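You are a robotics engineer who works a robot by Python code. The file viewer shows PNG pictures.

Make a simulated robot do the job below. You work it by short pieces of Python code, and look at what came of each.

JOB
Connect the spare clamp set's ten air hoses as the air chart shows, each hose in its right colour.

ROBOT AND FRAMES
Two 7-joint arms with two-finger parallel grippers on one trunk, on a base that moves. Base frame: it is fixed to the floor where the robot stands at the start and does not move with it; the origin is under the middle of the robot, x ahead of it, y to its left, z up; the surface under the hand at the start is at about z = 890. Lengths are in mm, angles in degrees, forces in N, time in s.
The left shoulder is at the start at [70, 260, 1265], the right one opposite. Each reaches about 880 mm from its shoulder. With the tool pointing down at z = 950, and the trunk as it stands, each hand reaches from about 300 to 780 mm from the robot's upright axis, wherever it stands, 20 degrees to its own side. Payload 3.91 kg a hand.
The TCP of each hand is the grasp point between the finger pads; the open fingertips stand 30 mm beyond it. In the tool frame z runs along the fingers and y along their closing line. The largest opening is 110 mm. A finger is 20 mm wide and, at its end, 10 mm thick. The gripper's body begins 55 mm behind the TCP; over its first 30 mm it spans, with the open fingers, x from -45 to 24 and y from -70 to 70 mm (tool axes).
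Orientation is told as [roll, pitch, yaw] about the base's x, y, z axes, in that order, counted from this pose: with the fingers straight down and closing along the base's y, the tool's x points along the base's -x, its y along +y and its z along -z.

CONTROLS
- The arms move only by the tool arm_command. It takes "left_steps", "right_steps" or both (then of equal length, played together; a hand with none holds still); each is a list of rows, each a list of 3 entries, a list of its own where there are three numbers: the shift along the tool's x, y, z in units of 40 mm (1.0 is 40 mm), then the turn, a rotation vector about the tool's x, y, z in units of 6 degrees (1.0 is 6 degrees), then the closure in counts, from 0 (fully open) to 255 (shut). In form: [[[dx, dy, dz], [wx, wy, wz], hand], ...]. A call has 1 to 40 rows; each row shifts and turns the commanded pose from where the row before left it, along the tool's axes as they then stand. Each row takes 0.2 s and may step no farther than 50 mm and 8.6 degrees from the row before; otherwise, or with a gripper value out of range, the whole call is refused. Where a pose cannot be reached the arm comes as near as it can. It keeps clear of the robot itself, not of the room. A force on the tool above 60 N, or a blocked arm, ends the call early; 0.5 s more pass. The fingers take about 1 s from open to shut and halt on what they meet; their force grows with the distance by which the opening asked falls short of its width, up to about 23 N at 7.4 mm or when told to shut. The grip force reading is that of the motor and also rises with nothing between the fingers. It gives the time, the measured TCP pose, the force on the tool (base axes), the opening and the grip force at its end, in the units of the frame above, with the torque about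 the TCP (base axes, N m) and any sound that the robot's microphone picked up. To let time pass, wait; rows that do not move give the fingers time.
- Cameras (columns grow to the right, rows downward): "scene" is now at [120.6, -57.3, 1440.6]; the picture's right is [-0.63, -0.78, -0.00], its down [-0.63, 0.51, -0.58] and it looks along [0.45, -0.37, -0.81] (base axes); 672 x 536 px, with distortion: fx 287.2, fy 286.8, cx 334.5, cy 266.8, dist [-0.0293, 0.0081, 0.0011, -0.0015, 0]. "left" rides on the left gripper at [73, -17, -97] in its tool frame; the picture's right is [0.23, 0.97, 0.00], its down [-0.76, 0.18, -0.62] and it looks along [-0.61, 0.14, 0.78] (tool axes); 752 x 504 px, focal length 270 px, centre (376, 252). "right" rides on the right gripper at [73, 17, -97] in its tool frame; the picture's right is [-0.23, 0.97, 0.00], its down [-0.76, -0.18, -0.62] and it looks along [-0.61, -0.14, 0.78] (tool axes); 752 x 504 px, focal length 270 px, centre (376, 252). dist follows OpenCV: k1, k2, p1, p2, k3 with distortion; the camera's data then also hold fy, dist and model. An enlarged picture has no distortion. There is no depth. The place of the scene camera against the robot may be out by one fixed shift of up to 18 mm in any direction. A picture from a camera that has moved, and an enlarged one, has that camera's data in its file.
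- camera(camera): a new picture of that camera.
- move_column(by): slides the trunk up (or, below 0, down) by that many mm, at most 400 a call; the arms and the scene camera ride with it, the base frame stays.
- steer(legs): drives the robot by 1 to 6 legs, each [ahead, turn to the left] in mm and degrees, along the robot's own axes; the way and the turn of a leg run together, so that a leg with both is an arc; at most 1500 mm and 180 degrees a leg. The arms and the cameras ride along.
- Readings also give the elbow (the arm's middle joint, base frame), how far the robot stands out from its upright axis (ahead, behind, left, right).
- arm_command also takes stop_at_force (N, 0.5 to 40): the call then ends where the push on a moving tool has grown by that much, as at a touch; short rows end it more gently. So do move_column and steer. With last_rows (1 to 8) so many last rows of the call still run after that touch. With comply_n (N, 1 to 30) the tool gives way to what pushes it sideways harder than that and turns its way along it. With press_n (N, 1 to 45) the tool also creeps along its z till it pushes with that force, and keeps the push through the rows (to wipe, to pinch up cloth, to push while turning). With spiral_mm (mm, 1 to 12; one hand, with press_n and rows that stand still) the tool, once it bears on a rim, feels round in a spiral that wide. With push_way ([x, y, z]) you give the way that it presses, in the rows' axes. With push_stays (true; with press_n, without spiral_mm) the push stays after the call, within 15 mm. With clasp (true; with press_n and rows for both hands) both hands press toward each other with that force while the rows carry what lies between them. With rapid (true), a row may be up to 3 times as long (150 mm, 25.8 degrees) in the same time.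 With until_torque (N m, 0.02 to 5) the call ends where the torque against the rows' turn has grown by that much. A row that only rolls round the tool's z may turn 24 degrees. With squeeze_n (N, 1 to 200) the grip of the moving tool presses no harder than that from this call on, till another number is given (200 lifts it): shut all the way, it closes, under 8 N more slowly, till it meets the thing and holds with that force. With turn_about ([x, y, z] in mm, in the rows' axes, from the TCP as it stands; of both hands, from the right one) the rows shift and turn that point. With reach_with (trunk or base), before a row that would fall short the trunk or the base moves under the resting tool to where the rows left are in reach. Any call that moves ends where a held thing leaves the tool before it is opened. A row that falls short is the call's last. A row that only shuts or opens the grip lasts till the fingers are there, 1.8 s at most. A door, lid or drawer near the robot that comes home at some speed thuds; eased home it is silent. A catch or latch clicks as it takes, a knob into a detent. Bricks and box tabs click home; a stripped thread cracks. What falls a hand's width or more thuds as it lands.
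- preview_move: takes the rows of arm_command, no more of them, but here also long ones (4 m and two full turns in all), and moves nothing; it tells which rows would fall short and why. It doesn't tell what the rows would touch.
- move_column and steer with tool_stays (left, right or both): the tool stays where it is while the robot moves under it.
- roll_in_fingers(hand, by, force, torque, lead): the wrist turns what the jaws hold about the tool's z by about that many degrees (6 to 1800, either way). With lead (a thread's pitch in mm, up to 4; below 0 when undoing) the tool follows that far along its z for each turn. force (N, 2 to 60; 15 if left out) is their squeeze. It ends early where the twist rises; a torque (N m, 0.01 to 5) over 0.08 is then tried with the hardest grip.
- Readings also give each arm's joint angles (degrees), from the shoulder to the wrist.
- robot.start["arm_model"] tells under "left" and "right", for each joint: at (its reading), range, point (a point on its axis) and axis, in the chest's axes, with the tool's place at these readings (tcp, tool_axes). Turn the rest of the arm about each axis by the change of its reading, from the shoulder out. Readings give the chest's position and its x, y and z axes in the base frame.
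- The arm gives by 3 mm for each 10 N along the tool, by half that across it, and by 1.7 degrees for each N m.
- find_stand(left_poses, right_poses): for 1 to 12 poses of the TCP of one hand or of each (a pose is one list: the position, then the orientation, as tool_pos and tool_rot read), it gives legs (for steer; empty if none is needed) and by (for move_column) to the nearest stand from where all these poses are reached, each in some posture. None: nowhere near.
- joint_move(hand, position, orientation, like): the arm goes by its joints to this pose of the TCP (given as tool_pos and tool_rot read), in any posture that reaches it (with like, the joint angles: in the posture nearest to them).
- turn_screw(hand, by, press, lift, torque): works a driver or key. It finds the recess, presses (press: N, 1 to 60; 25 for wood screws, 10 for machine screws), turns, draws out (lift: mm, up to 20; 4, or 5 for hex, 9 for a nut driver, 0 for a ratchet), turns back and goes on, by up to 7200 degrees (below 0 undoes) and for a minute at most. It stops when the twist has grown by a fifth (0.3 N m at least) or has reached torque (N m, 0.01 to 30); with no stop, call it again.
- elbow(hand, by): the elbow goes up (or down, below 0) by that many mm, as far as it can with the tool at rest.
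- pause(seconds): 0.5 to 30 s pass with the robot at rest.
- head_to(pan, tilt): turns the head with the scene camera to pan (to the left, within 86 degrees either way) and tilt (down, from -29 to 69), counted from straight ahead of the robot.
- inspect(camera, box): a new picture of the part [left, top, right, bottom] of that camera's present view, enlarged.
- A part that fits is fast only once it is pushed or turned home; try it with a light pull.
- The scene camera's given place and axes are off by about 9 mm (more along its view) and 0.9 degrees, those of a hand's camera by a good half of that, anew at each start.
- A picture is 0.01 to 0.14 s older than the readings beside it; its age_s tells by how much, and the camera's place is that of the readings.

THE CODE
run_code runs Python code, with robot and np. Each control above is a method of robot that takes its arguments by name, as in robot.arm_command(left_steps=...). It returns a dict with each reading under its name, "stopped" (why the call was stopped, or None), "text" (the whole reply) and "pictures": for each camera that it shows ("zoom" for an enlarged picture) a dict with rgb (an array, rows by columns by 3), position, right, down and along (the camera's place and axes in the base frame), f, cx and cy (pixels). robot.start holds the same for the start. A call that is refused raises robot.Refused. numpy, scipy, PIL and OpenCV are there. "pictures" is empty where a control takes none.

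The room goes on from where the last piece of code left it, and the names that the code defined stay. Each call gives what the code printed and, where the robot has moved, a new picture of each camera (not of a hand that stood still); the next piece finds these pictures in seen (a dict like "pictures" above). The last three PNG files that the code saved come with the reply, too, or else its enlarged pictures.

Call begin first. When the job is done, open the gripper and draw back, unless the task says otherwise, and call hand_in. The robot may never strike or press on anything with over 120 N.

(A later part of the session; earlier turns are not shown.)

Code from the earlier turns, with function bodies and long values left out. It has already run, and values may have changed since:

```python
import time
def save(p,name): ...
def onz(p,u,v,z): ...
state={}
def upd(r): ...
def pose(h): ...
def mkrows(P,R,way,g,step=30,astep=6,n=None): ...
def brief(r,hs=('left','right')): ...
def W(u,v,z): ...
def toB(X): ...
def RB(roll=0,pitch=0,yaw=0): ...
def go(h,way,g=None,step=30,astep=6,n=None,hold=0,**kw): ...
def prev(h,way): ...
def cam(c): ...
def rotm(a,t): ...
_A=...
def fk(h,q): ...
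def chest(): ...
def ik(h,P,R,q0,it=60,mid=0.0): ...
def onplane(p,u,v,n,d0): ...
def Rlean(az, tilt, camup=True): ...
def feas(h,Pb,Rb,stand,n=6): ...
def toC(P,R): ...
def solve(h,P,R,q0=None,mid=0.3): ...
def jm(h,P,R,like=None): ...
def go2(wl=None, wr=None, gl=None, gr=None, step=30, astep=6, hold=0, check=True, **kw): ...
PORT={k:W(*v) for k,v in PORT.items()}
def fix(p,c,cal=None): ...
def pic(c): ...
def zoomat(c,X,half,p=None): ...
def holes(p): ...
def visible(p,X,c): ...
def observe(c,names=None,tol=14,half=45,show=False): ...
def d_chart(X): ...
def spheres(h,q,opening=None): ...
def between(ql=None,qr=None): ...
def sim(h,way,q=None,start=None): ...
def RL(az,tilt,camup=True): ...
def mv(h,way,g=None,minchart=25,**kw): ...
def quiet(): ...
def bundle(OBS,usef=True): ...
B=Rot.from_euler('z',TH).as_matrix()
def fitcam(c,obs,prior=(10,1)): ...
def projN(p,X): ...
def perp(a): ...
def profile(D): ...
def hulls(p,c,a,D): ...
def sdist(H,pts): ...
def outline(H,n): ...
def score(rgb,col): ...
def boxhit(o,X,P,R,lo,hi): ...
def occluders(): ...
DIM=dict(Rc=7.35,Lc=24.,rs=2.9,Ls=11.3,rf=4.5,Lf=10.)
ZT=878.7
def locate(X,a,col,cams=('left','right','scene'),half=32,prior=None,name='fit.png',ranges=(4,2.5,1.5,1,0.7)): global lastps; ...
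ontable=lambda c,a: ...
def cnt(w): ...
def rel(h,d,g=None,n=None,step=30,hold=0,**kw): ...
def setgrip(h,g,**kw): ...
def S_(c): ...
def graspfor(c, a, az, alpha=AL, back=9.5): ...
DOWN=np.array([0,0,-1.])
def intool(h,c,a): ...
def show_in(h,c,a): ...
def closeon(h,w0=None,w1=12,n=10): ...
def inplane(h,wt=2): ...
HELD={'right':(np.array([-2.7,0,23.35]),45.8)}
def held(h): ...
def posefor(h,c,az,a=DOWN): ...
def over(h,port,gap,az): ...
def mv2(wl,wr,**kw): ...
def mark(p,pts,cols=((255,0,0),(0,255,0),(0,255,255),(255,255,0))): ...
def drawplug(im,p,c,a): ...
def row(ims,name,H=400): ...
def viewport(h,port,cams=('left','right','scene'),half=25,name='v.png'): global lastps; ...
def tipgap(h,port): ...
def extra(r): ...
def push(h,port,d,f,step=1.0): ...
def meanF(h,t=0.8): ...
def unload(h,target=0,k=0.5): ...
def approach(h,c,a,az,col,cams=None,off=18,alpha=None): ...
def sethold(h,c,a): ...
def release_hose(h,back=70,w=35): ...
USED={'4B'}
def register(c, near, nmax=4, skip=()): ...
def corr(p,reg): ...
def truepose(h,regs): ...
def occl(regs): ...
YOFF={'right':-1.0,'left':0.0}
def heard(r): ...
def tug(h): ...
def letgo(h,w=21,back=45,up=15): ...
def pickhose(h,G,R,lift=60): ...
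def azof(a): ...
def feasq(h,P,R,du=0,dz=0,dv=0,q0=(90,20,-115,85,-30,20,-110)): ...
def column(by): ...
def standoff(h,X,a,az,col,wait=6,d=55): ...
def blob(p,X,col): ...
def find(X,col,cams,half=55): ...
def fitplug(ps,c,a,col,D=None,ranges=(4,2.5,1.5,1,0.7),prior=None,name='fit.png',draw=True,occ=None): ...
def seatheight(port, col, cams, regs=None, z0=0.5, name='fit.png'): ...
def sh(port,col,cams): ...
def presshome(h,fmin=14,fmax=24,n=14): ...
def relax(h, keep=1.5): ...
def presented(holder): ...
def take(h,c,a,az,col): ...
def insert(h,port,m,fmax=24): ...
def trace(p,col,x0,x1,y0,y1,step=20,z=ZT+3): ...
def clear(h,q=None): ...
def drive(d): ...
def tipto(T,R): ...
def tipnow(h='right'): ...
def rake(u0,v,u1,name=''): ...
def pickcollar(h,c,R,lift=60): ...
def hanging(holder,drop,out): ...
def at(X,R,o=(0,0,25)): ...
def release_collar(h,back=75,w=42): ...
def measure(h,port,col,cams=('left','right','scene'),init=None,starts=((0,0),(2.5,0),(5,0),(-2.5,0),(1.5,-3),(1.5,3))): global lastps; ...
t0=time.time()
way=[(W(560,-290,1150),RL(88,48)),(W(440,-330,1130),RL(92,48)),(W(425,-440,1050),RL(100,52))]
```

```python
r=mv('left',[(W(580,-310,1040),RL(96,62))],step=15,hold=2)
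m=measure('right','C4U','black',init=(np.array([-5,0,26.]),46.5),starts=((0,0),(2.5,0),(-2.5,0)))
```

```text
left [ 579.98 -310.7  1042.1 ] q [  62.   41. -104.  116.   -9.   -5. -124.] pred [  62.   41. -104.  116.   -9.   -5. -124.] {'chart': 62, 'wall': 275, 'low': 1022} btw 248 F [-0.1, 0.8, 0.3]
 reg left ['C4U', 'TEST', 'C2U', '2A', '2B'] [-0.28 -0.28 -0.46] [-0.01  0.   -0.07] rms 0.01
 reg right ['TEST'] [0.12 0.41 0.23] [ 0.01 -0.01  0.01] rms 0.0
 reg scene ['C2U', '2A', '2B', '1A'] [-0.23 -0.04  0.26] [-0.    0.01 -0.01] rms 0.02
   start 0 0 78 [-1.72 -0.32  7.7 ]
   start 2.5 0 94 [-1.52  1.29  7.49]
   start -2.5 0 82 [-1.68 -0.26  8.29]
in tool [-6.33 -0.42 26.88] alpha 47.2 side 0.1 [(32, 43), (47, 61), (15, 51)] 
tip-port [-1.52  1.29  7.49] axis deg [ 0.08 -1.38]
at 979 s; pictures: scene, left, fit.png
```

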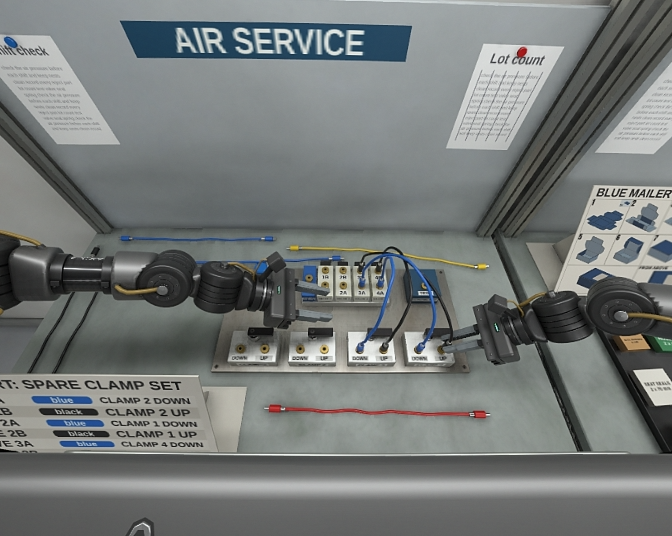

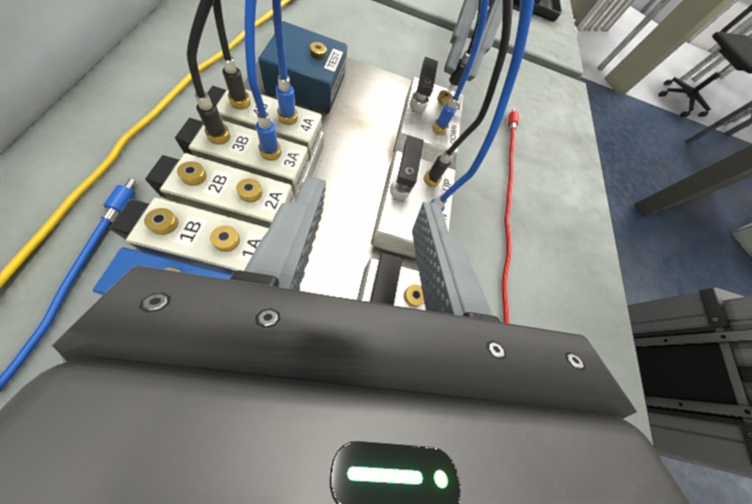

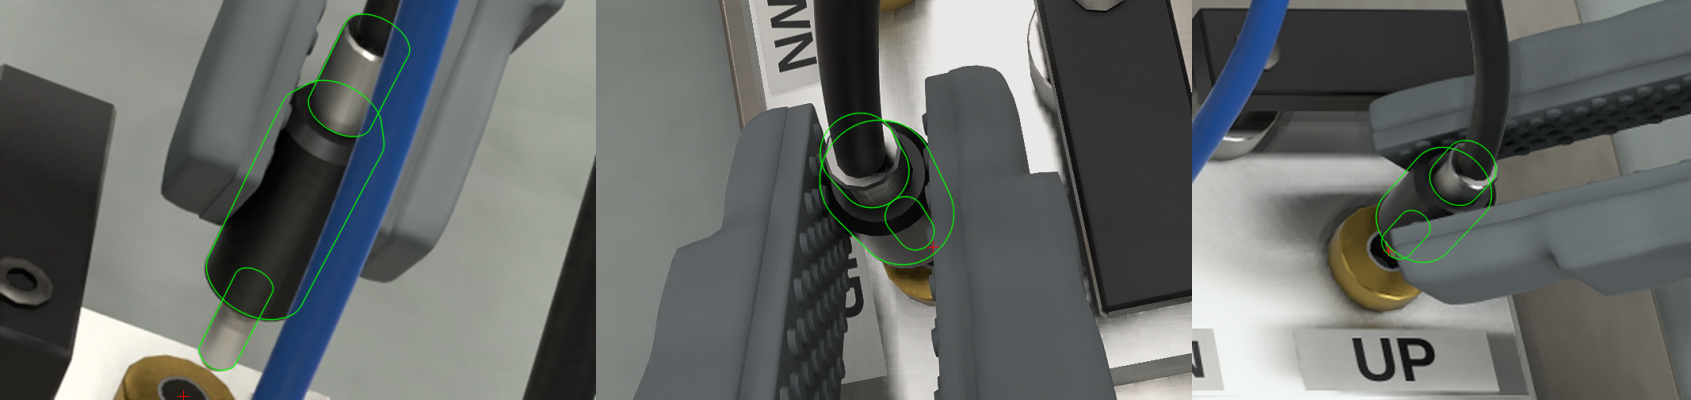

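```python
m['tip']=m['tip']+W(0,-0.6,0)
ok=insert('right','C4U',m);print(ok)
if ok:
    USED.add('C4U');letgo('right',w=21)
    r=mv('right',[(W(520,-700,1100),RL(-92,48))],step=15)
    print('C4U',sh('C4U','black',['left','right','scene']))
```

```text
depth:force ['1.0:2.1', '3.7:3.9', '6.6:4.4', '7.1:7.6', '7.6:10.7', '10.7:8.9 snap', '12.4:11.2', '12.5:16.8']
  rest [0.03 0.36 0.36]
True
right w 21.4 []
right [ 519.14 -700.06 1100.2 ] q [  72.   85.  -96.  121.  -42.   26. -141.] pred [  74.   85.  -97.  120.  -42.   26. -141.] {'chart': 480, 'wall': 330, 'low': 1075} btw 337 F [-1.0, -0.8, -0.2]
C4U (np.float64(-0.13), [(79, 86), (20, 89), (71, 88)])
at 1004 s; pictures: scene, right, fit.png
```

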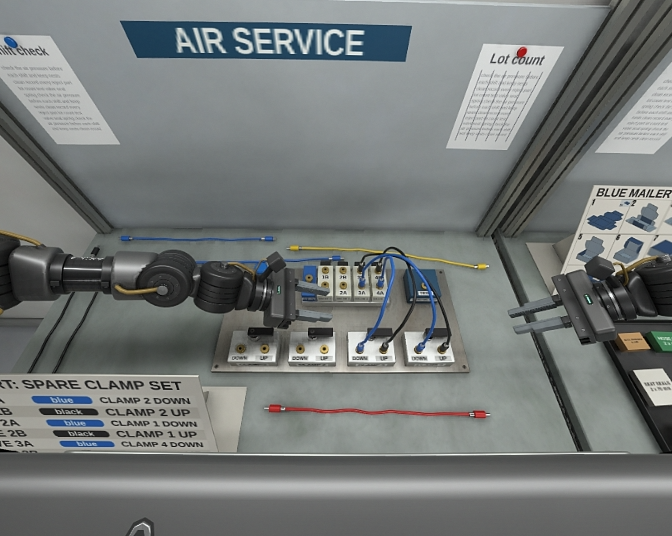

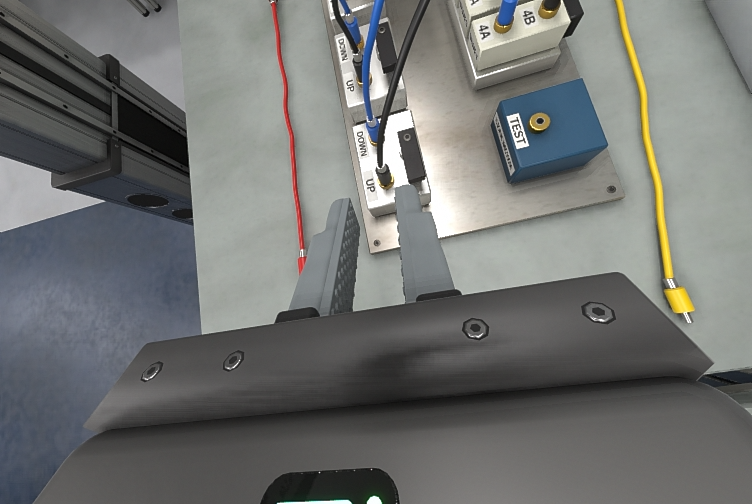

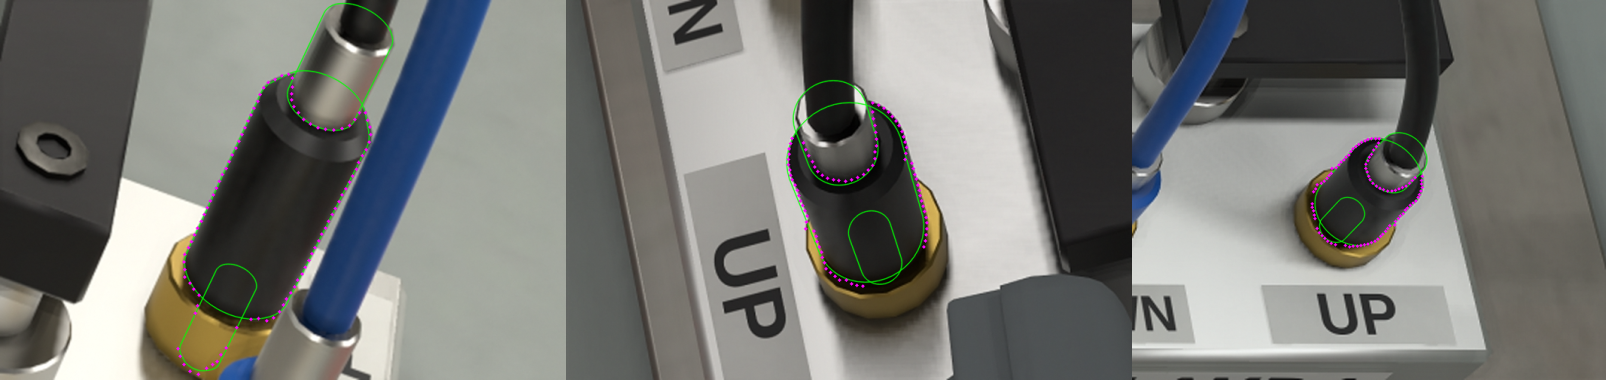

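```python
HELD['left']=(np.array([-3,0,24.]),46.);HELD['right']=(np.array([-3,0,24.]),46.)
st=toB(chest()[0]);print(st)
def feas2(h,P,R,u,v=None,z=None,seeds=((90,20,-115,85,-30,20,-110),(70,-10,-110,100,-50,-30,-60),(100,10,-130,100,-40,10,-30))):
    st=toB(chest()[0]);d=W(u-st[0],0 if v is None else v-st[1],0 if z is None else z-st[2]);c,C=chest();c=c+d;best=None;m=_A[h]
    for s in seeds:
        for mid in(0.0,0.15):
            q,ep,er,pts=ik(h,C.T@(P-c),C.T@R,np.array(s,float),it=60,mid=mid)
            if max(ep,er)>0.6:continue
            old=state['chest position'];state['chest position']=list(c);cl=clear(h,q);state['chest position']=old
            mg=np.min(np.minimum(q-m['lo'],m['hi']-q));sc=min(mg,cl['chart']/2.5)
            if best is None or sc>best[0]:best=(sc,q.round(),round(mg),cl)
    return best[1:] if best else None
for u in(0,90,170):
    for port,az in(('C1D',-115),('C1D',-135),('C1U',-135),('C2D',-150),('C2U',-160)):print(u,port,az,feas2('right',*over('right',port,-12,az),u))
    for port,az in(('C1D',70),('C1U',80),('2A',85),('2B',85),('1A',55),('1B',65)):print(u,'L',port,az,feas2('left',*over('left',port,-12,az),u))
```

```text
[ 174.45 -347.76 1397.4 ]
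0 C1D -115 (array([  67.,   -6., -110.,   72.,  -17.,  -20.,  -93.]), 17, {'chart': -9, 'wall': 358, 'low': 937})
0 C1D -135 (array([  65.,   -9., -109.,   74.,  -20.,  -41.,  -78.]), 14, {'chart': -18, 'wall': 380, 'low': 937})
0 C1U -135 (array([  65.,   -0., -109.,   84.,  -18.,  -43.,  -80.]), 23, {'chart': 15, 'wall': 380, 'low': 937})
0 C2D -150 (array([  64.,    7., -108.,   95.,  -21.,  -59.,  -70.]), 30, {'chart': 74, 'wall': 383, 'low': 937})
0 C2U -160 (array([  58.,   14., -101.,  100.,  -21.,  -68.,  -72.]), 37, {'chart': 115, 'wall': 386, 'low': 937})
0 L C1D 70 (array([  80.,   33., -129.,   71.,  -21.,   46., -146.]), 18, {'chart': 30, 'wall': 296, 'low': 936})
0 L C1U 80 (array([  78.,   34., -123.,   80.,  -18.,   32., -134.]), 24, {'chart': 17, 'wall': 311, 'low': 937})
0 L 2A 85 None
0 L 2B 85 None
0 L 1A 55 None
0 L 1B 65 None
90 C1D -115 (array([  65.,   -4., -112.,   88.,  -16.,  -36.,  -91.]), 19, {'chart': -9, 'wall': 358, 'low': 937})
90 C1D -135 (array([  62.,   -9., -111.,   88.,  -22.,  -56.,  -73.]), 14, {'chart': -18, 'wall': 380, 'low': 937})
90 C1U -135 (array([  62.,   -0., -112.,   98.,  -17.,  -58.,  -77.]), 23, {'chart': 15, 'wall': 377, 'low': 937})
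90 C2D -150 (array([  59.,    7., -112.,  107.,  -19.,  -74.,  -68.]), 30, {'chart': 74, 'wall': 383, 'low': 937})
90 C2U -160 (array([  56.,   12., -109.,  112.,  -24.,  -82.,  -61.]), 32, {'chart': 115, 'wall': 386, 'low': 937})
90 L C1D 70 (array([  81.,   43., -129.,   93.,  -21.,   31., -146.]), 18, {'chart': 30, 'wall': 296, 'low': 936})
90 L C1U 80 (array([  77.,   43., -124.,  100.,  -17.,   18., -135.]), 23, {'chart': 18, 'wall': 311, 'low': 937})
90 L 2A 85 (array([  74.,   12., -111.,   62.,  -25.,   27., -124.]), 35, {'chart': 89, 'wall': 161, 'low': 955})
90 L 2B 85 (array([  75.,    5., -118.,   44.,  -20.,   40., -122.]), 28, {'chart': 90, 'wall': 115, 'low': 955})
90 L 1A 55 (array([  75.,   -4., -135.,   26.,  -25.,   73., -146.]), 12, {'chart': 82, 'wall': 109, 'low': 955})
90 L 1B 65 None
170 C1D -115 (array([  61.,   -5., -115.,   98.,  -15.,  -49.,  -90.]), 18, {'chart': -9, 'wall': 304, 'low': 937})
170 C1D -135 (array([  57.,  -11., -114.,   97.,  -24.,  -69.,  -70.]), 12, {'chart': -18, 'wall': 324, 'low': 937})
170 C1U -135 (array([  58.,   -3., -117.,  106.,  -14.,  -71.,  -77.]), 20, {'chart': 15, 'wall': 312, 'low': 937})
170 C2D -150 (array([  55.,    3., -115.,  114.,  -27.,  -87.,  -57.]), 26, {'chart': 74, 'wall': 320, 'low': 937})
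170 C2U -160 (array([  57.,    7., -122.,  119.,   -9.,  -95.,  -62.]), 20, {'chart': 115, 'wall': 318, 'low': 937})
170 L C1D 70 (array([  79.,   50., -130.,  107.,  -21.,   20., -148.]), 17, {'chart': 30, 'wall': 296, 'low': 937})
170 L C1U 80 (array([  74.,   48., -126.,  113.,  -15.,    6., -138.]), 21, {'chart': 18, 'wall': 311, 'low': 937})
170 L 2A 85 (array([  72.,   20., -108.,   84.,  -26.,   11., -123.]), 39, {'chart': 102, 'wall': 161, 'low': 955})
170 L 2B 85 (array([  72.,   16., -105.,   72.,  -29.,   19., -126.]), 39, {'chart': 104, 'wall': 115, 'low': 955})
170 L 1A 55 (array([  80.,   11., -123.,   65.,  -29.,   46., -145.]), 24, {'chart': 134, 'wall': 109, 'low': 955})
170 L 1B 65 (array([  78.,   11., -120.,   58.,  -28.,   46., -140.]), 27, {'chart': 128, 'wall': 85, 'low': 955})
at 1004 s; pictures: none, as the robot has not moved
```

```python
r=mv('left',[(W(640,-200,1150),RL(88,45))],g=cnt(25))
v1=pic('left')
r=mv('right',[(W(600,-640,1260),RL(-95,46))])
r=mv('left',[(W(700,60,1130),RL(60,25))],hold=1);v2=pic('left')
save(v2,'a.png')
r=mv('left',[(W(780,70,1010),RL(90,5))],hold=2)
c_,a_,inl=locate(W(793,81,886),B[:,1],'blue',cams=('left','scene'),prior=ontable,ranges=(6,4,2.5,1.5,1,0.7));print(toB(c_),toB(a_),inl)
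```

```text
left [ 641.05 -200.19 1151.2 ] q [  91.   50. -104.  117.  -36.   14. -112.] pred [  91.   50. -104.  116.  -37.   14. -112.] {'chart': 138, 'wall': 206, 'low': 1125} btw 404 F [-0.1, -0.2, 0.4]
right [ 601.4 -641.6 1260.7] q [  97.   74.  -86.  123.  -56.   31. -112.] pred [  92.   74.  -81.  123.  -57.   31. -112.] {'chart': 479, 'wall': 250, 'low': 1234} btw 404 F [-0.6, -0.8, -0.6]
left [ 698.65   59.28 1129.7 ] q [ 112.   45. -140.   81.  -55.   45. -173.] pred [ 113.   44. -144.   81.  -52.   47. -172.] {'chart': 214, 'wall': 124, 'low': 1099} btw 404 F [0.1, -0.3, 0.1]
left [ 779.8    71.13 1011.5 ] q [  93.   37. -128.   65.  -54.   21. -147.] pred [  94.   35. -134.   65.  -49.   23. -143.] {'chart': 169, 'wall': 68, 'low': 980} btw 404 F [0.4, 0.0, 0.4]
[785.16  81.99 887.38] [-0.05  1.    0.  ] [(48, 76), (83, 84)]
at 1013 s; pictures: scene, right, left, a.png, fit.png
```

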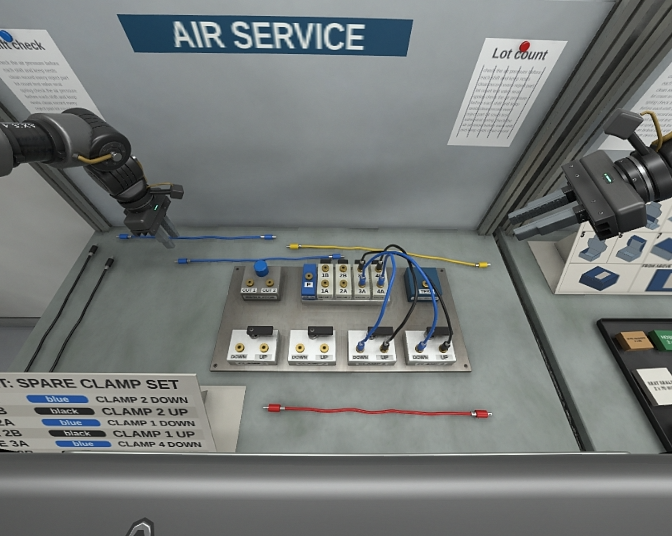

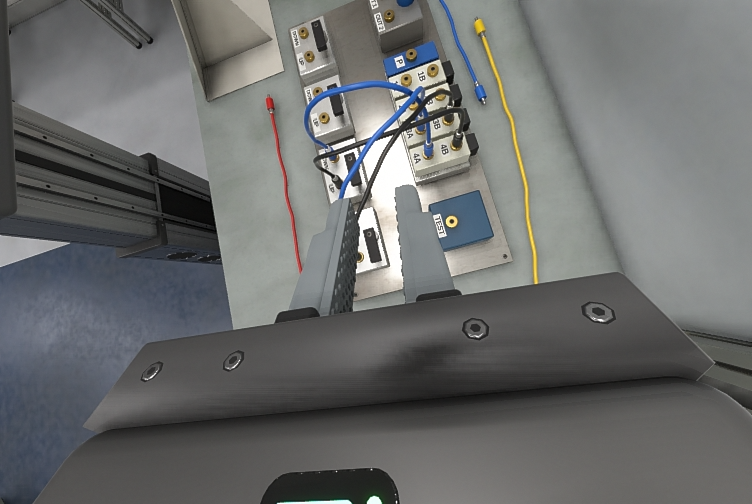

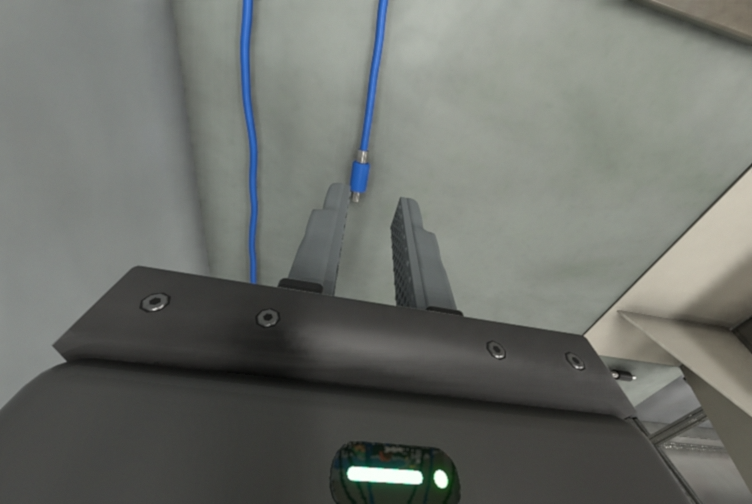

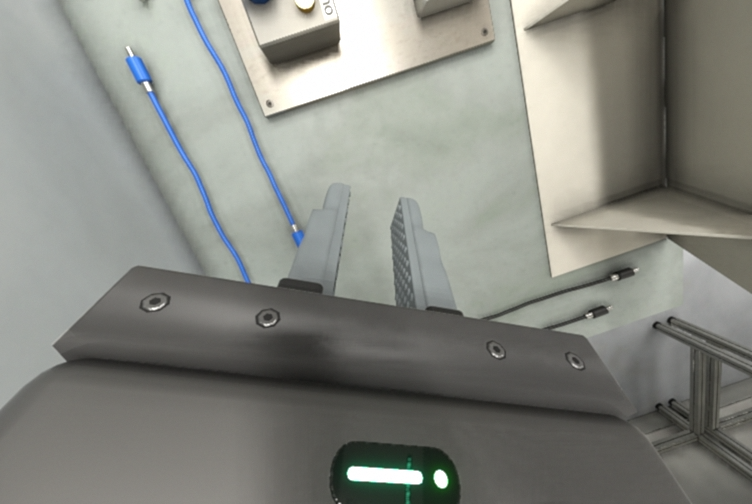

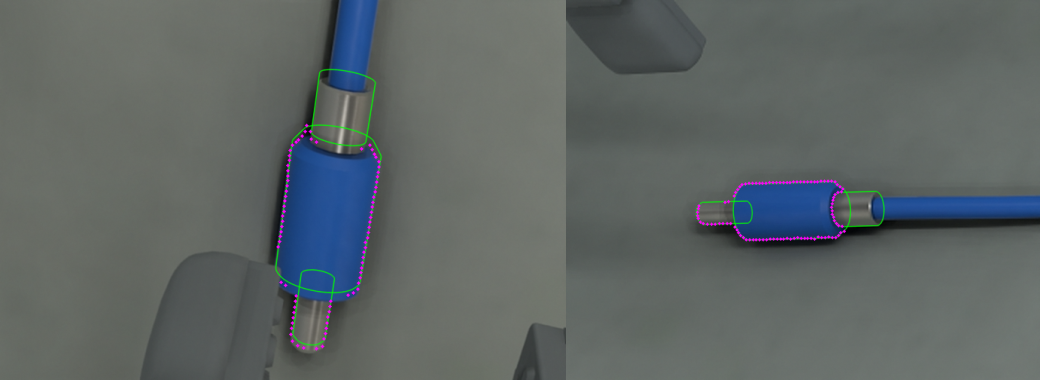

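```python
print('chart base',[toB(onz(v2,*uv,ZT+3)).round() for uv in[(552,277),(555,224),(524,27),(668,238),(665,185)]])
ok=pickcollar('left',c_,RL(azof(a_),0))
if ok:
    r=mv('left',[(W(785,30,1150),RL(92,12)),(W(775,-40,1380),RL(92,26)),(W(740,-100,1520),RL(92,38))],step=13,astep=4,hold=1)
    r=mv('left',[at(W(630,-195,1555),RL(92,38))],step=5,hold=2)
    r=mv('right',[(W(600,-440,1250),RL(-105,50))],g=cnt(42),hold=1)
    upd(robot.pause(seconds=30))
    X=find(hanging('left',358,128),'blue',('right','scene'),half=60)
```

```text
chart base [array([449., 263., 882.]), array([434., 181., 882.]), array([439., -73., 882.]), array([258., 264., 882.]), array([262., 179., 882.])]
z 913.3 [-0.2, 0.4, -0.1]
left w 13.4 gf 23.6
w 13.4 []
left [ 735.62  -98.49 1519.4 ] q [ 140.   32. -121.   70.  -69.   69. -126.] pred [ 137.   30. -115.   62.  -84.   67. -138.] {'chart': 241, 'wall': 114, 'low': 1338} btw 404 F [0.7, -0.7, -0.9]
left [ 628.71 -179.89 1576.2 ] q [143.  38. -96.  91. -70.  59. -98.] pred [142.  38. -95.  91. -71.  59. -97.] {'chart': 242, 'wall': 220, 'low': 1339} btw 404 F [-0.1, 0.1, -0.8]
right [ 598.65 -441.16 1251.1 ] q [ 95.  48. -90. 137. -42.  -7. -77.] pred [ 97.  48. -93. 137. -39.  -7. -78.] {'chart': 295, 'wall': 263, 'low': 1226} btw 299 F [-0.3, -0.2, 0.4]
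blob [ 632.42 -320.55 1197.89] [0.2 0.2]
at 1074 s; pictures: scene, right, left, 1650_zoom.png, 1652_zoom.png
```

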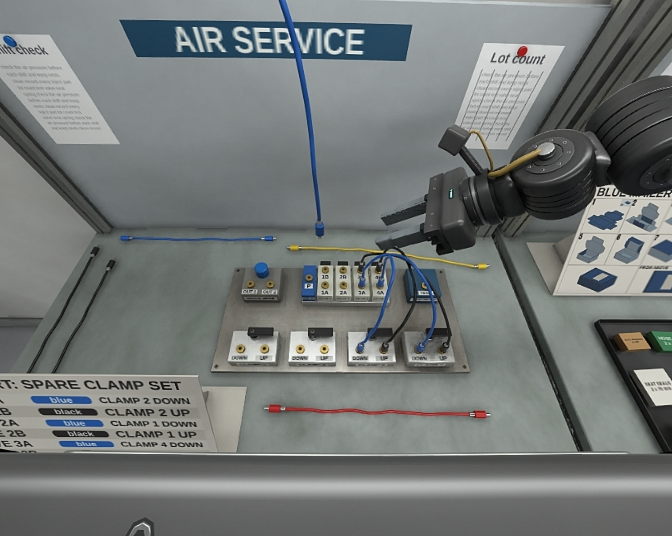

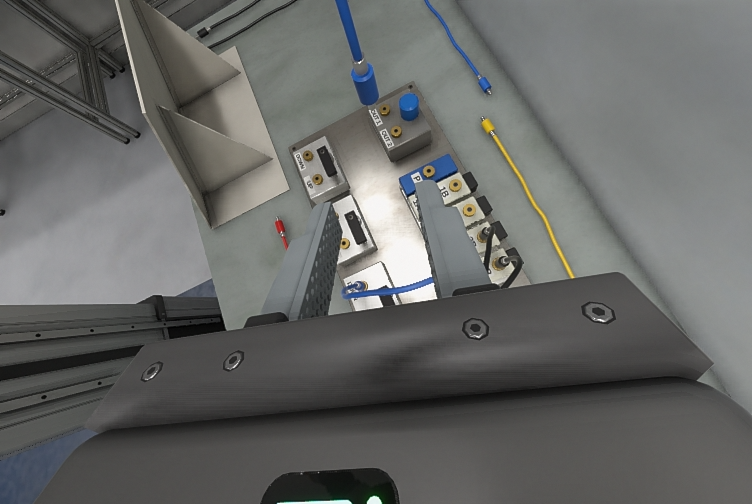

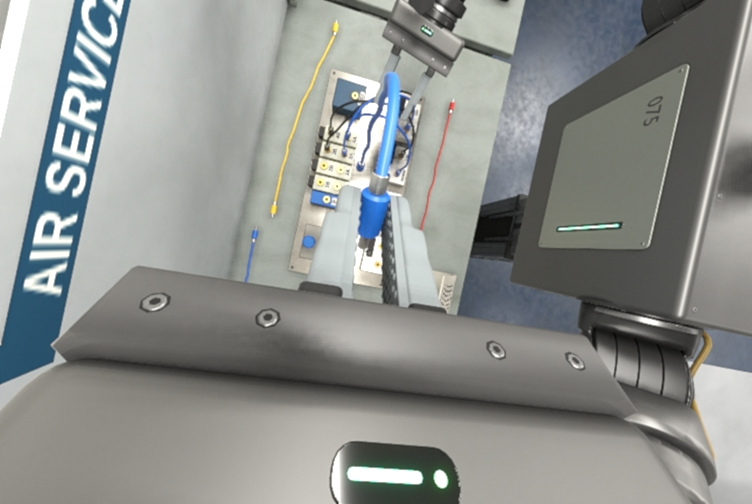

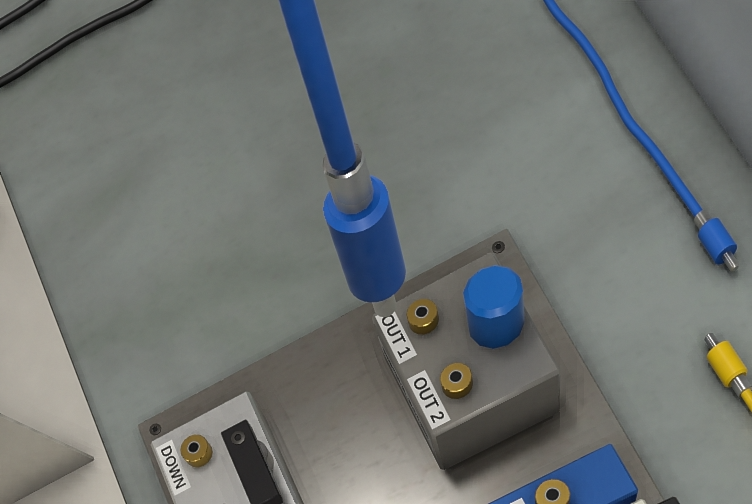

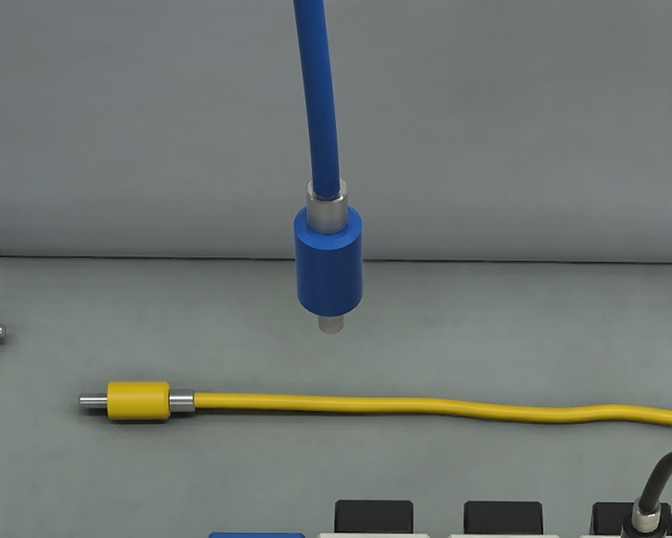

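```python
def _d2(p,poly):
    ds=[];ins=np.ones(len(p),bool);n=len(poly)
    for i in range(n):
        a,b=poly[i],poly[(i+1)%n];t=np.clip((p-a)@(b-a)/((b-a)@(b-a)),0,1);ds.append(np.linalg.norm(p-a-t[:,None]*(b-a),axis=1))
        ins&=((b-a)[0]*(p-a)[:,1]-(b-a)[1]*(p-a)[:,0])>=0
    return np.where(ins,0,np.min(ds,0))
CHP=[(np.array([[246,878],[262,878],[436,1154],[424,1160]],float),(-160,270)),(np.array([[246,878],[452,878],[452,886],[246,886]],float),(-160,270))]+[(np.array([[250,880],[442,880],[385,1085]],float),(v-6,v+6)) for v in(-73,181)]
def d_chart(X):
    X=np.atleast_2d(X)@B;p=X[:,[0,2]]
    return np.min([np.hypot(_d2(p,poly),np.maximum(0,np.maximum(v0-X[:,1],X[:,1]-v1))) for poly,(v0,v1) in CHP],0)
def tilted(az,deg):
    # tip direction when the hose leaves toward az, leaning by deg
    t=np.radians(deg);return -W(np.cos(np.radians(az))*np.sin(t),np.sin(np.radians(az))*np.sin(t),np.cos(t))
c_,a_=standoff('right',X+[0,0,4],DOWN,-105,'blue',wait=3)
ok=take('right',c_,a_,-105,'blue');print(ok)
wr=[posefor('right',W(620,-390,1270),-108,tilted(60,5)),posefor('right',W(610,-410,1390),-112,tilted(45,15)),posefor('right',W(610,-380,1520),-115,tilted(25,25))]
wl=[at(W(660,-170,1450),RL(92,55)),at(W(710,-210,1330),RL(92,75)),at(W(722,-325,1222),RL(92,88))]
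print(sim('left',wl),sim('right',wr));print(prev('left',wl),prev('right',wr))
```

```text
right [ 614.58 -387.69 1229.8 ] q [ 95.  36. -92. 131. -44. -12. -73.] pred [ 95.  36. -92. 131. -45. -11. -73.] {'chart': 257, 'wall': 246, 'low': 1205} btw 262 F [-0.3, -0.8, -0.9]
[ 632.8  -320.51 1203.43] [-0.  0. -1.] [(83, 87), (78, 86)]
[ 632.75 -320.29 1203.5 ] [ 0.    0.01 -1.  ] [(84, 97), (44, 44)]
in tool [-2.73  0.33 23.12] alpha 45.4 side 0.3
held (array([-2.73,  0.  , 23.12]), 45.386044128718375)
right w 13.6 gf 23.1
True
(array([  71.,   41.,  -90.,   99.,   -1.,   29., -110.]), np.float64(0.1), {'chart': 107, 'wall': 129, 'low': 1177, 'other': 44}) (array([135.,  22., -85.,  92., -70.,  51., -56.]), np.float64(0.0), {'chart': 254, 'wall': 225, 'low': 1219, 'other': 164})
every row is in reach every row is in reach
at 1084 s; pictures: scene, right, fit.png
```

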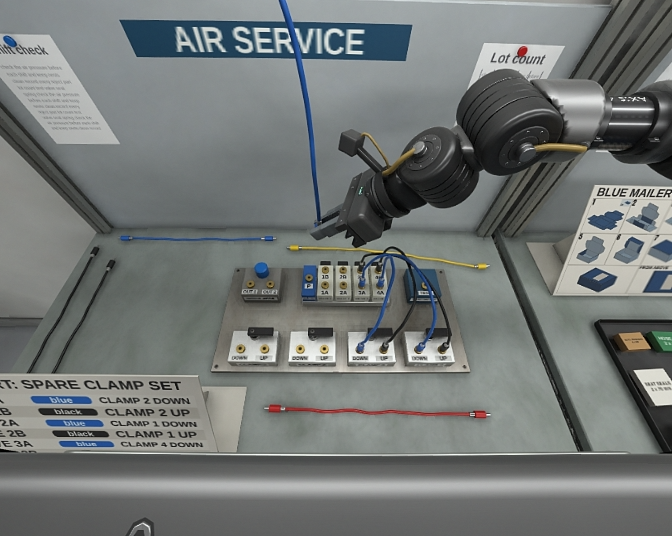

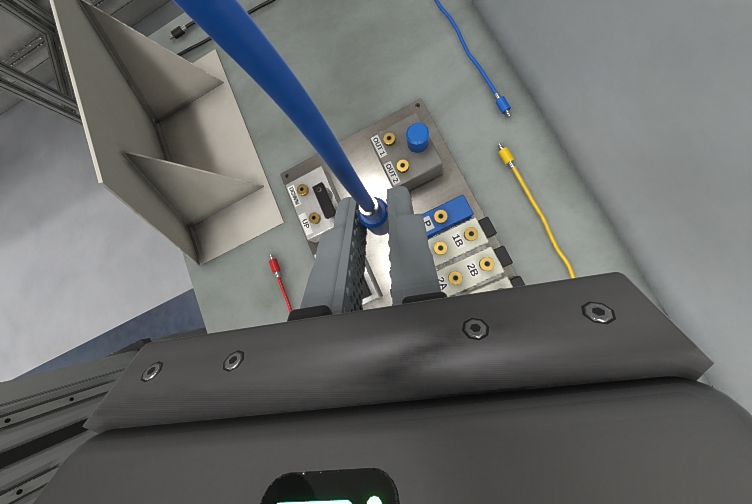

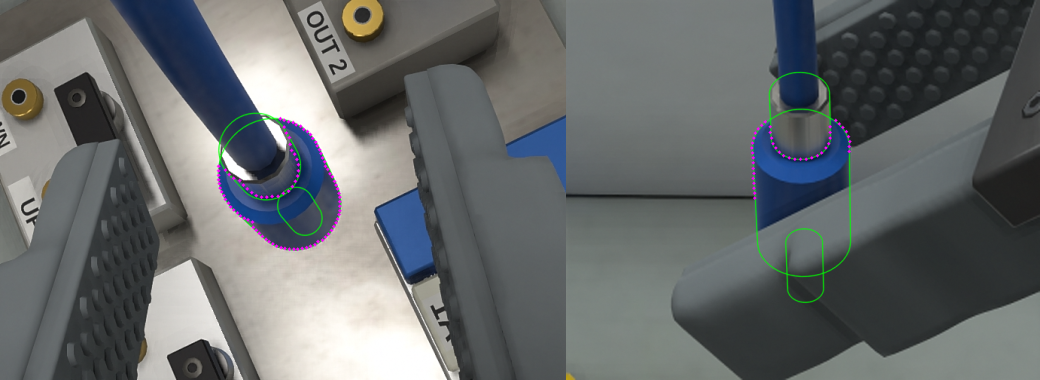

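```python
r=mv2(wl,wr,step=15,astep=4,hold=3)
if r:
    X0=pose('left')[0]+pose('left')[1][:,2]*25
    release_collar('left')
    r=mv('left',[(W(722,-220,1245),RL(88,52))],hold=1)
    upd(robot.pause(seconds=20))
    X=find(X0-[0,0,20],'blue',('left','scene'),half=55)
```

```text
left [ 720.23 -298.41 1222.3 ] q [  70.   41.  -90.   99.   -1.   30. -110.] {'chart': 109, 'wall': 130, 'low': 1177} F [-0.9, 0.3, -0.4] w 13.4
right [ 612.   -392.35 1540.2 ] q [135.  23. -86.  93. -70.  51. -56.] {'chart': 450, 'wall': 225, 'low': 1342} F [-0.8, 0.0, -0.6] w 13.6
btw 273
left [ 721.78 -221.89 1243.3 ] q [  99.   44. -102.  101.  -34.   30. -108.] pred [  98.   44. -101.  101.  -36.   30. -109.] {'chart': 201, 'wall': 124, 'low': 1221} btw 241 F [0.3, -0.1, 0.1]
blob [ 709.46 -308.43 1188.85] [0.9 0.9]
at 1120 s; pictures: scene, right, left, 1680_zoom.png, 1682_zoom.png
```

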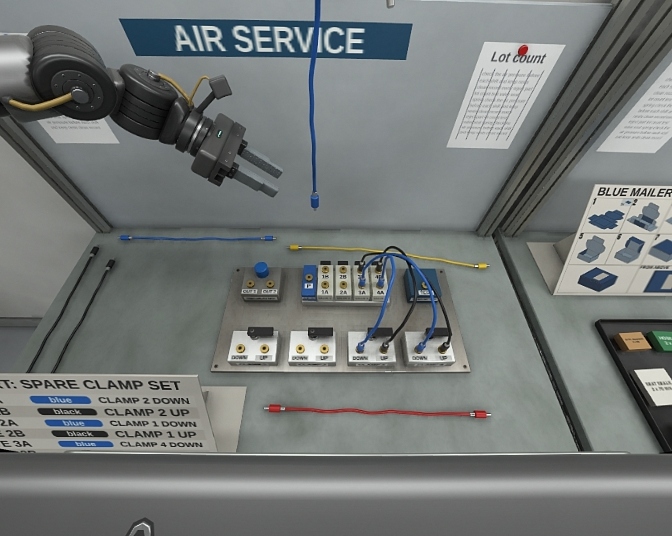

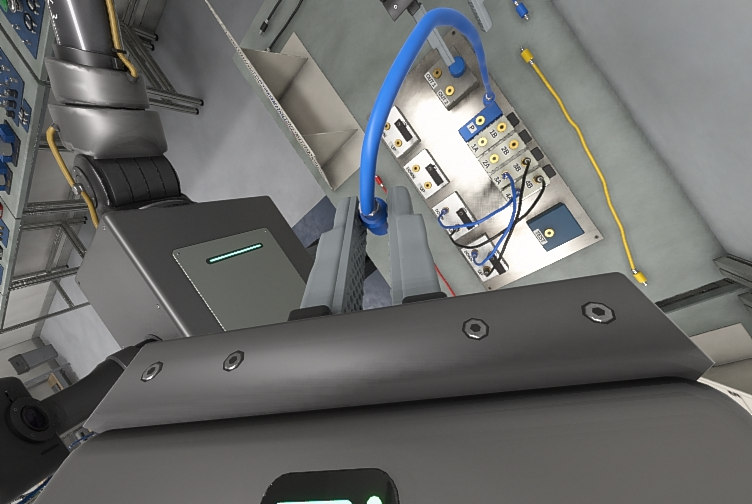

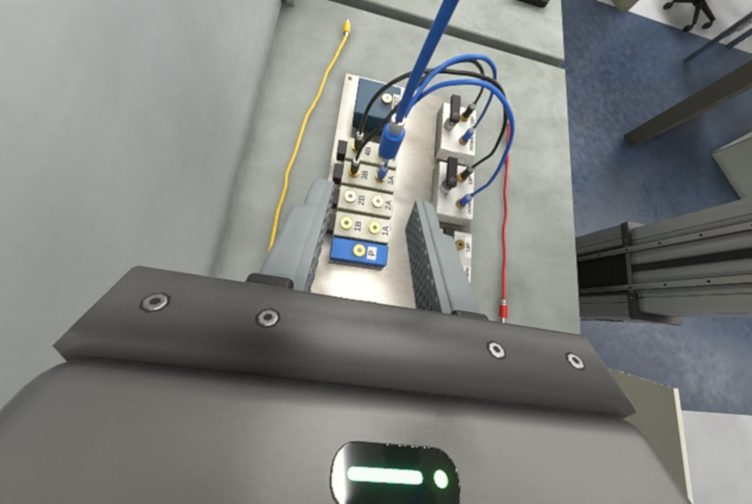

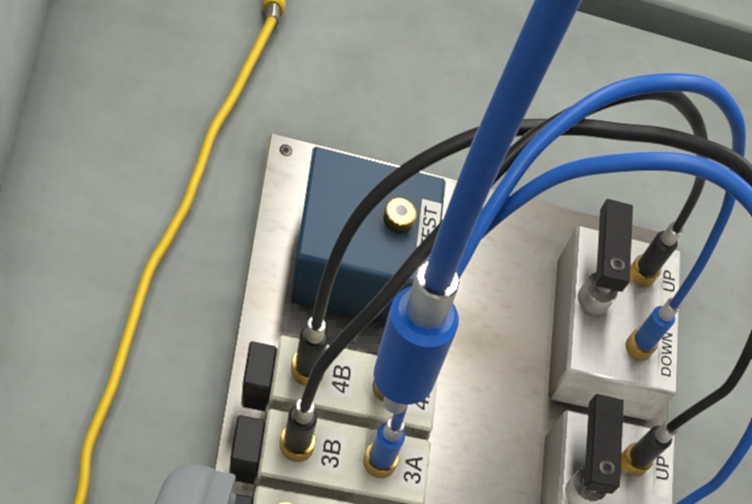

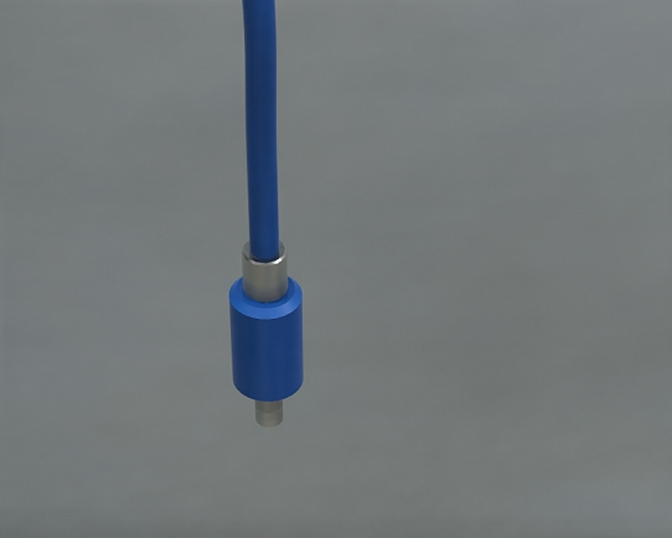

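```python
c_,a_=standoff('left',X+[0,0,4],DOWN,90,'blue',wait=4)
ok=take('left',c_,a_,90,'blue');print(ok)
if ok:
    wl=[posefor('left',W(705,-320,1100),88),over('left','2A',30,86)]
    wr=[posefor('right',W(600,-430,1360),-110,tilted(25,12)),posefor('right',W(590,-440,1205),-108)]
    r=mv2(wl,wr,step=16,astep=4,hold=2)
    if r:
        r=go('left',over('left','2A',7,86),step=6,hold=2)
        m=measure('left','2A','blue',starts=((0,0),(3,0),(1.5,-2.5),(1.5,2.5)))
```

```text
left [ 709.08 -236.63 1221.4 ] q [ 100.   41. -103.  105.  -37.   23. -105.] pred [ 100.   41. -104.  105.  -37.   23. -105.] {'chart': 201, 'wall': 139, 'low': 1198} btw 224 F [-0.9, -0.7, 0.5]
[ 708.78 -309.23 1194.27] [-0.03  0.02 -1.  ] [(57, 87), (84, 84)]
[ 709.43 -309.12 1194.01] [-0.02  0.02 -1.  ] [(80, 97), (42, 42)]
in tool [-2.9   0.48 25.38] alpha 46.3 side -0.4
held (array([-2.9 ,  0.  , 25.38]), 46.328977027364175)
left w 13.3 gf 22.8
True
left [ 677.8  -356.86 1022.8 ] q [  78.   22. -109.   93.  -25.    8. -116.] {'chart': 127, 'wall': 164, 'low': 998} F [-0.1, 0.5, -0.1] w 13.3
right [ 587.02 -453.43 1223.3 ] q [ 94.  48. -90. 140. -46. -11. -73.] {'chart': 304, 'wall': 277, 'low': 1199} F [-0.4, 0.1, 0.4] w 13.6
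btw 117
 reg left ['2B'] [-0.37 -0.2  -0.02] [-0.    0.01 -0.  ] rms 0.0
 reg right ['2B', 'C2D', 'C1U'] [ 0.4  -0.7   0.11] [-0.04 -0.01  0.  ] rms 0.01
 reg scene ['1A', 'C2U', 'C2D', 'O2'] [-0.05  0.01  0.08] [-0.01  0.01 -0.01] rms 0.01
   start 0 0 115 [0.51 0.3  7.79]
   start 3 0 113 [0.53 0.35 7.78]
   start 1.5 -2.5 117 [0.5  0.3  7.78]
   start 1.5 2.5 116 [0.53 0.33 7.78]
in tool [-1.19  1.31 23.85] alpha 46.5 side -0.2 [(42, 63), (46, 64), (29, 29)] 
tip-port [0.5  0.3  7.78] axis deg [ 0.29 -0.02]
at 1138 s; pictures: scene, right, left, fit.png
```

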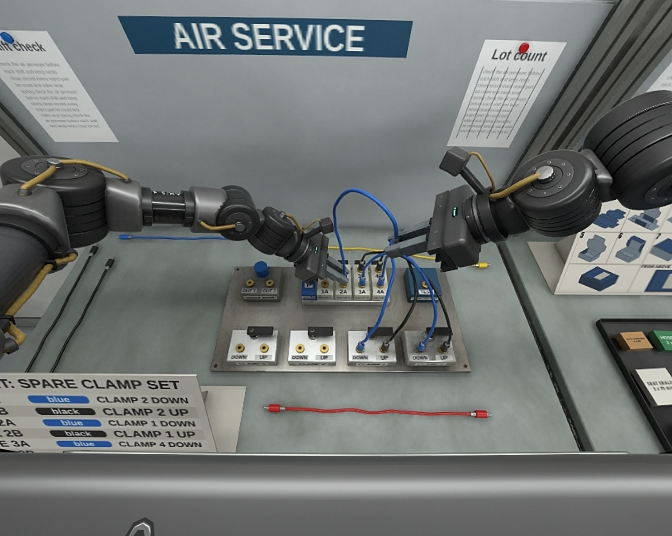

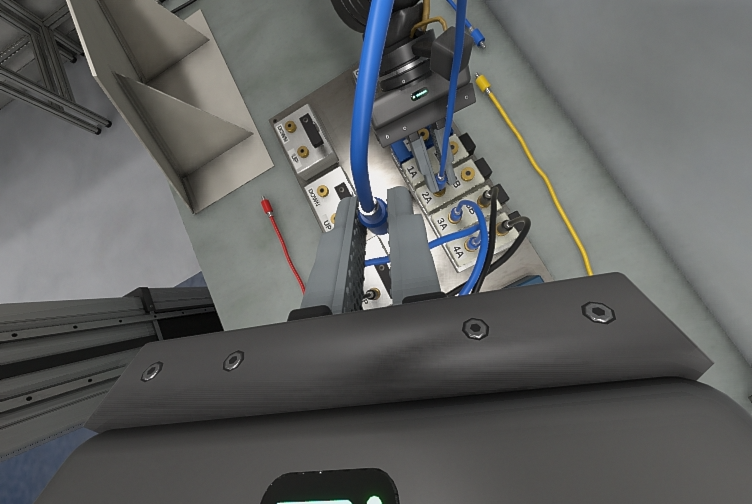

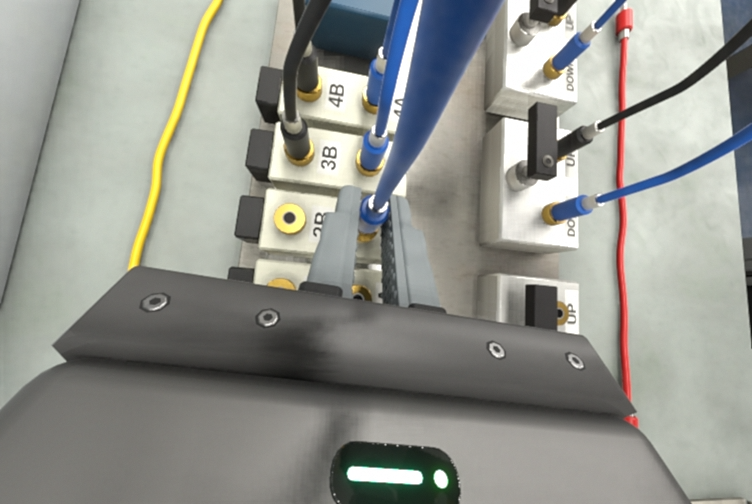

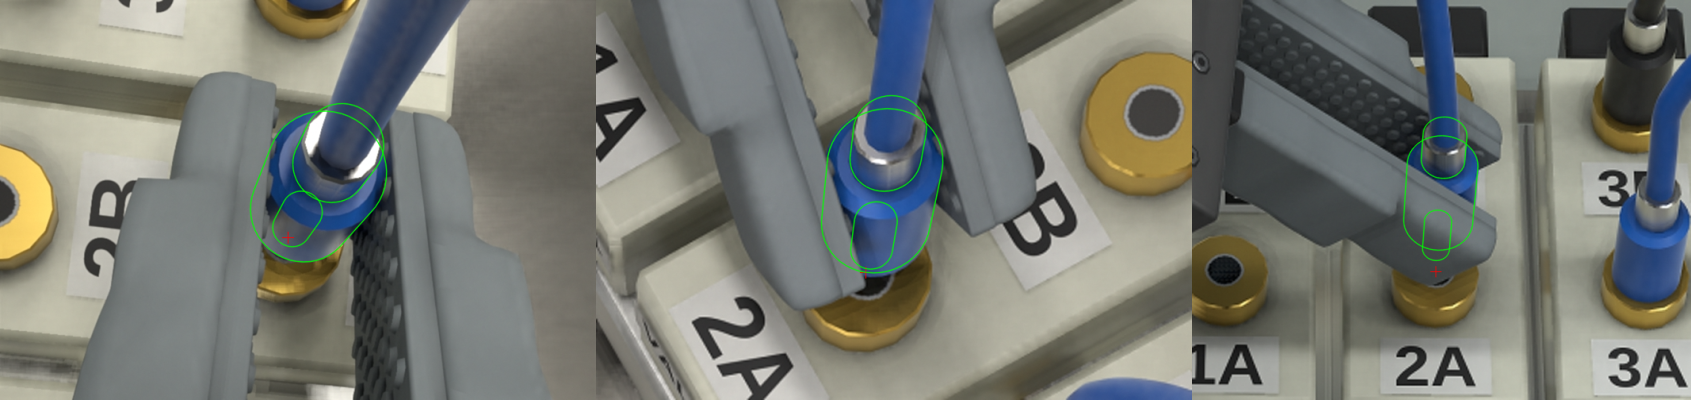

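```python
ok=insert('left','2A',m);print(ok)
if ok:
    USED.add('2A');letgo('left',w=24)
    r=mv('left',[(W(690,-230,1090),RL(86,48)),(W(690,-20,1120),RL(65,50))],g=cnt(55),step=15)
    print('2A',sh('2A','blue',['right','scene']))
    way=[posefor('right',W(560,-330,1170),-115),posefor('right',W(530,-220,1080),-124),over('right','C1D',30,-126)]
    full=way+[over('right','C1D',-12,-126)]
    print(prev('right',full),sim('right',full))
```

```text
STOPPED stopped in row 10 (left hand): the force on the tool changed by as much as was asked; the commanded pose now lies on the row's line, as far along as the tool got
  depth:force ['0.7:0.0', '1.1:2.4', '1.9:4.0', '4.9:4.9', '6.0:6.9', '5.9:10.3', '9.4:8.8', '12.3:11.2 snap', '12.4:15.5']
  rest [-0.1   0.08  0.65]
True
left w 24.0 []
left [ 690.27  -20.66 1118.  ] q [ 100.   45. -131.   77.  -44.   63. -162.] pred [ 101.   46. -132.   78.  -44.   63. -162.] {'chart': 196, 'wall': 122, 'low': 1095} btw 402 F [0.8, 0.4, -1.2]
2A (np.float64(-0.02), [(92, 98), (87, 88)])
every row is in reach (array([  70.,  -17., -126.,   98.,  -22.,  -58.,  -57.]), np.float64(0.0), {'chart': 19, 'wall': 241, 'low': 936, 'other': 175})
at 1168 s; pictures: scene, left, fit.png
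```

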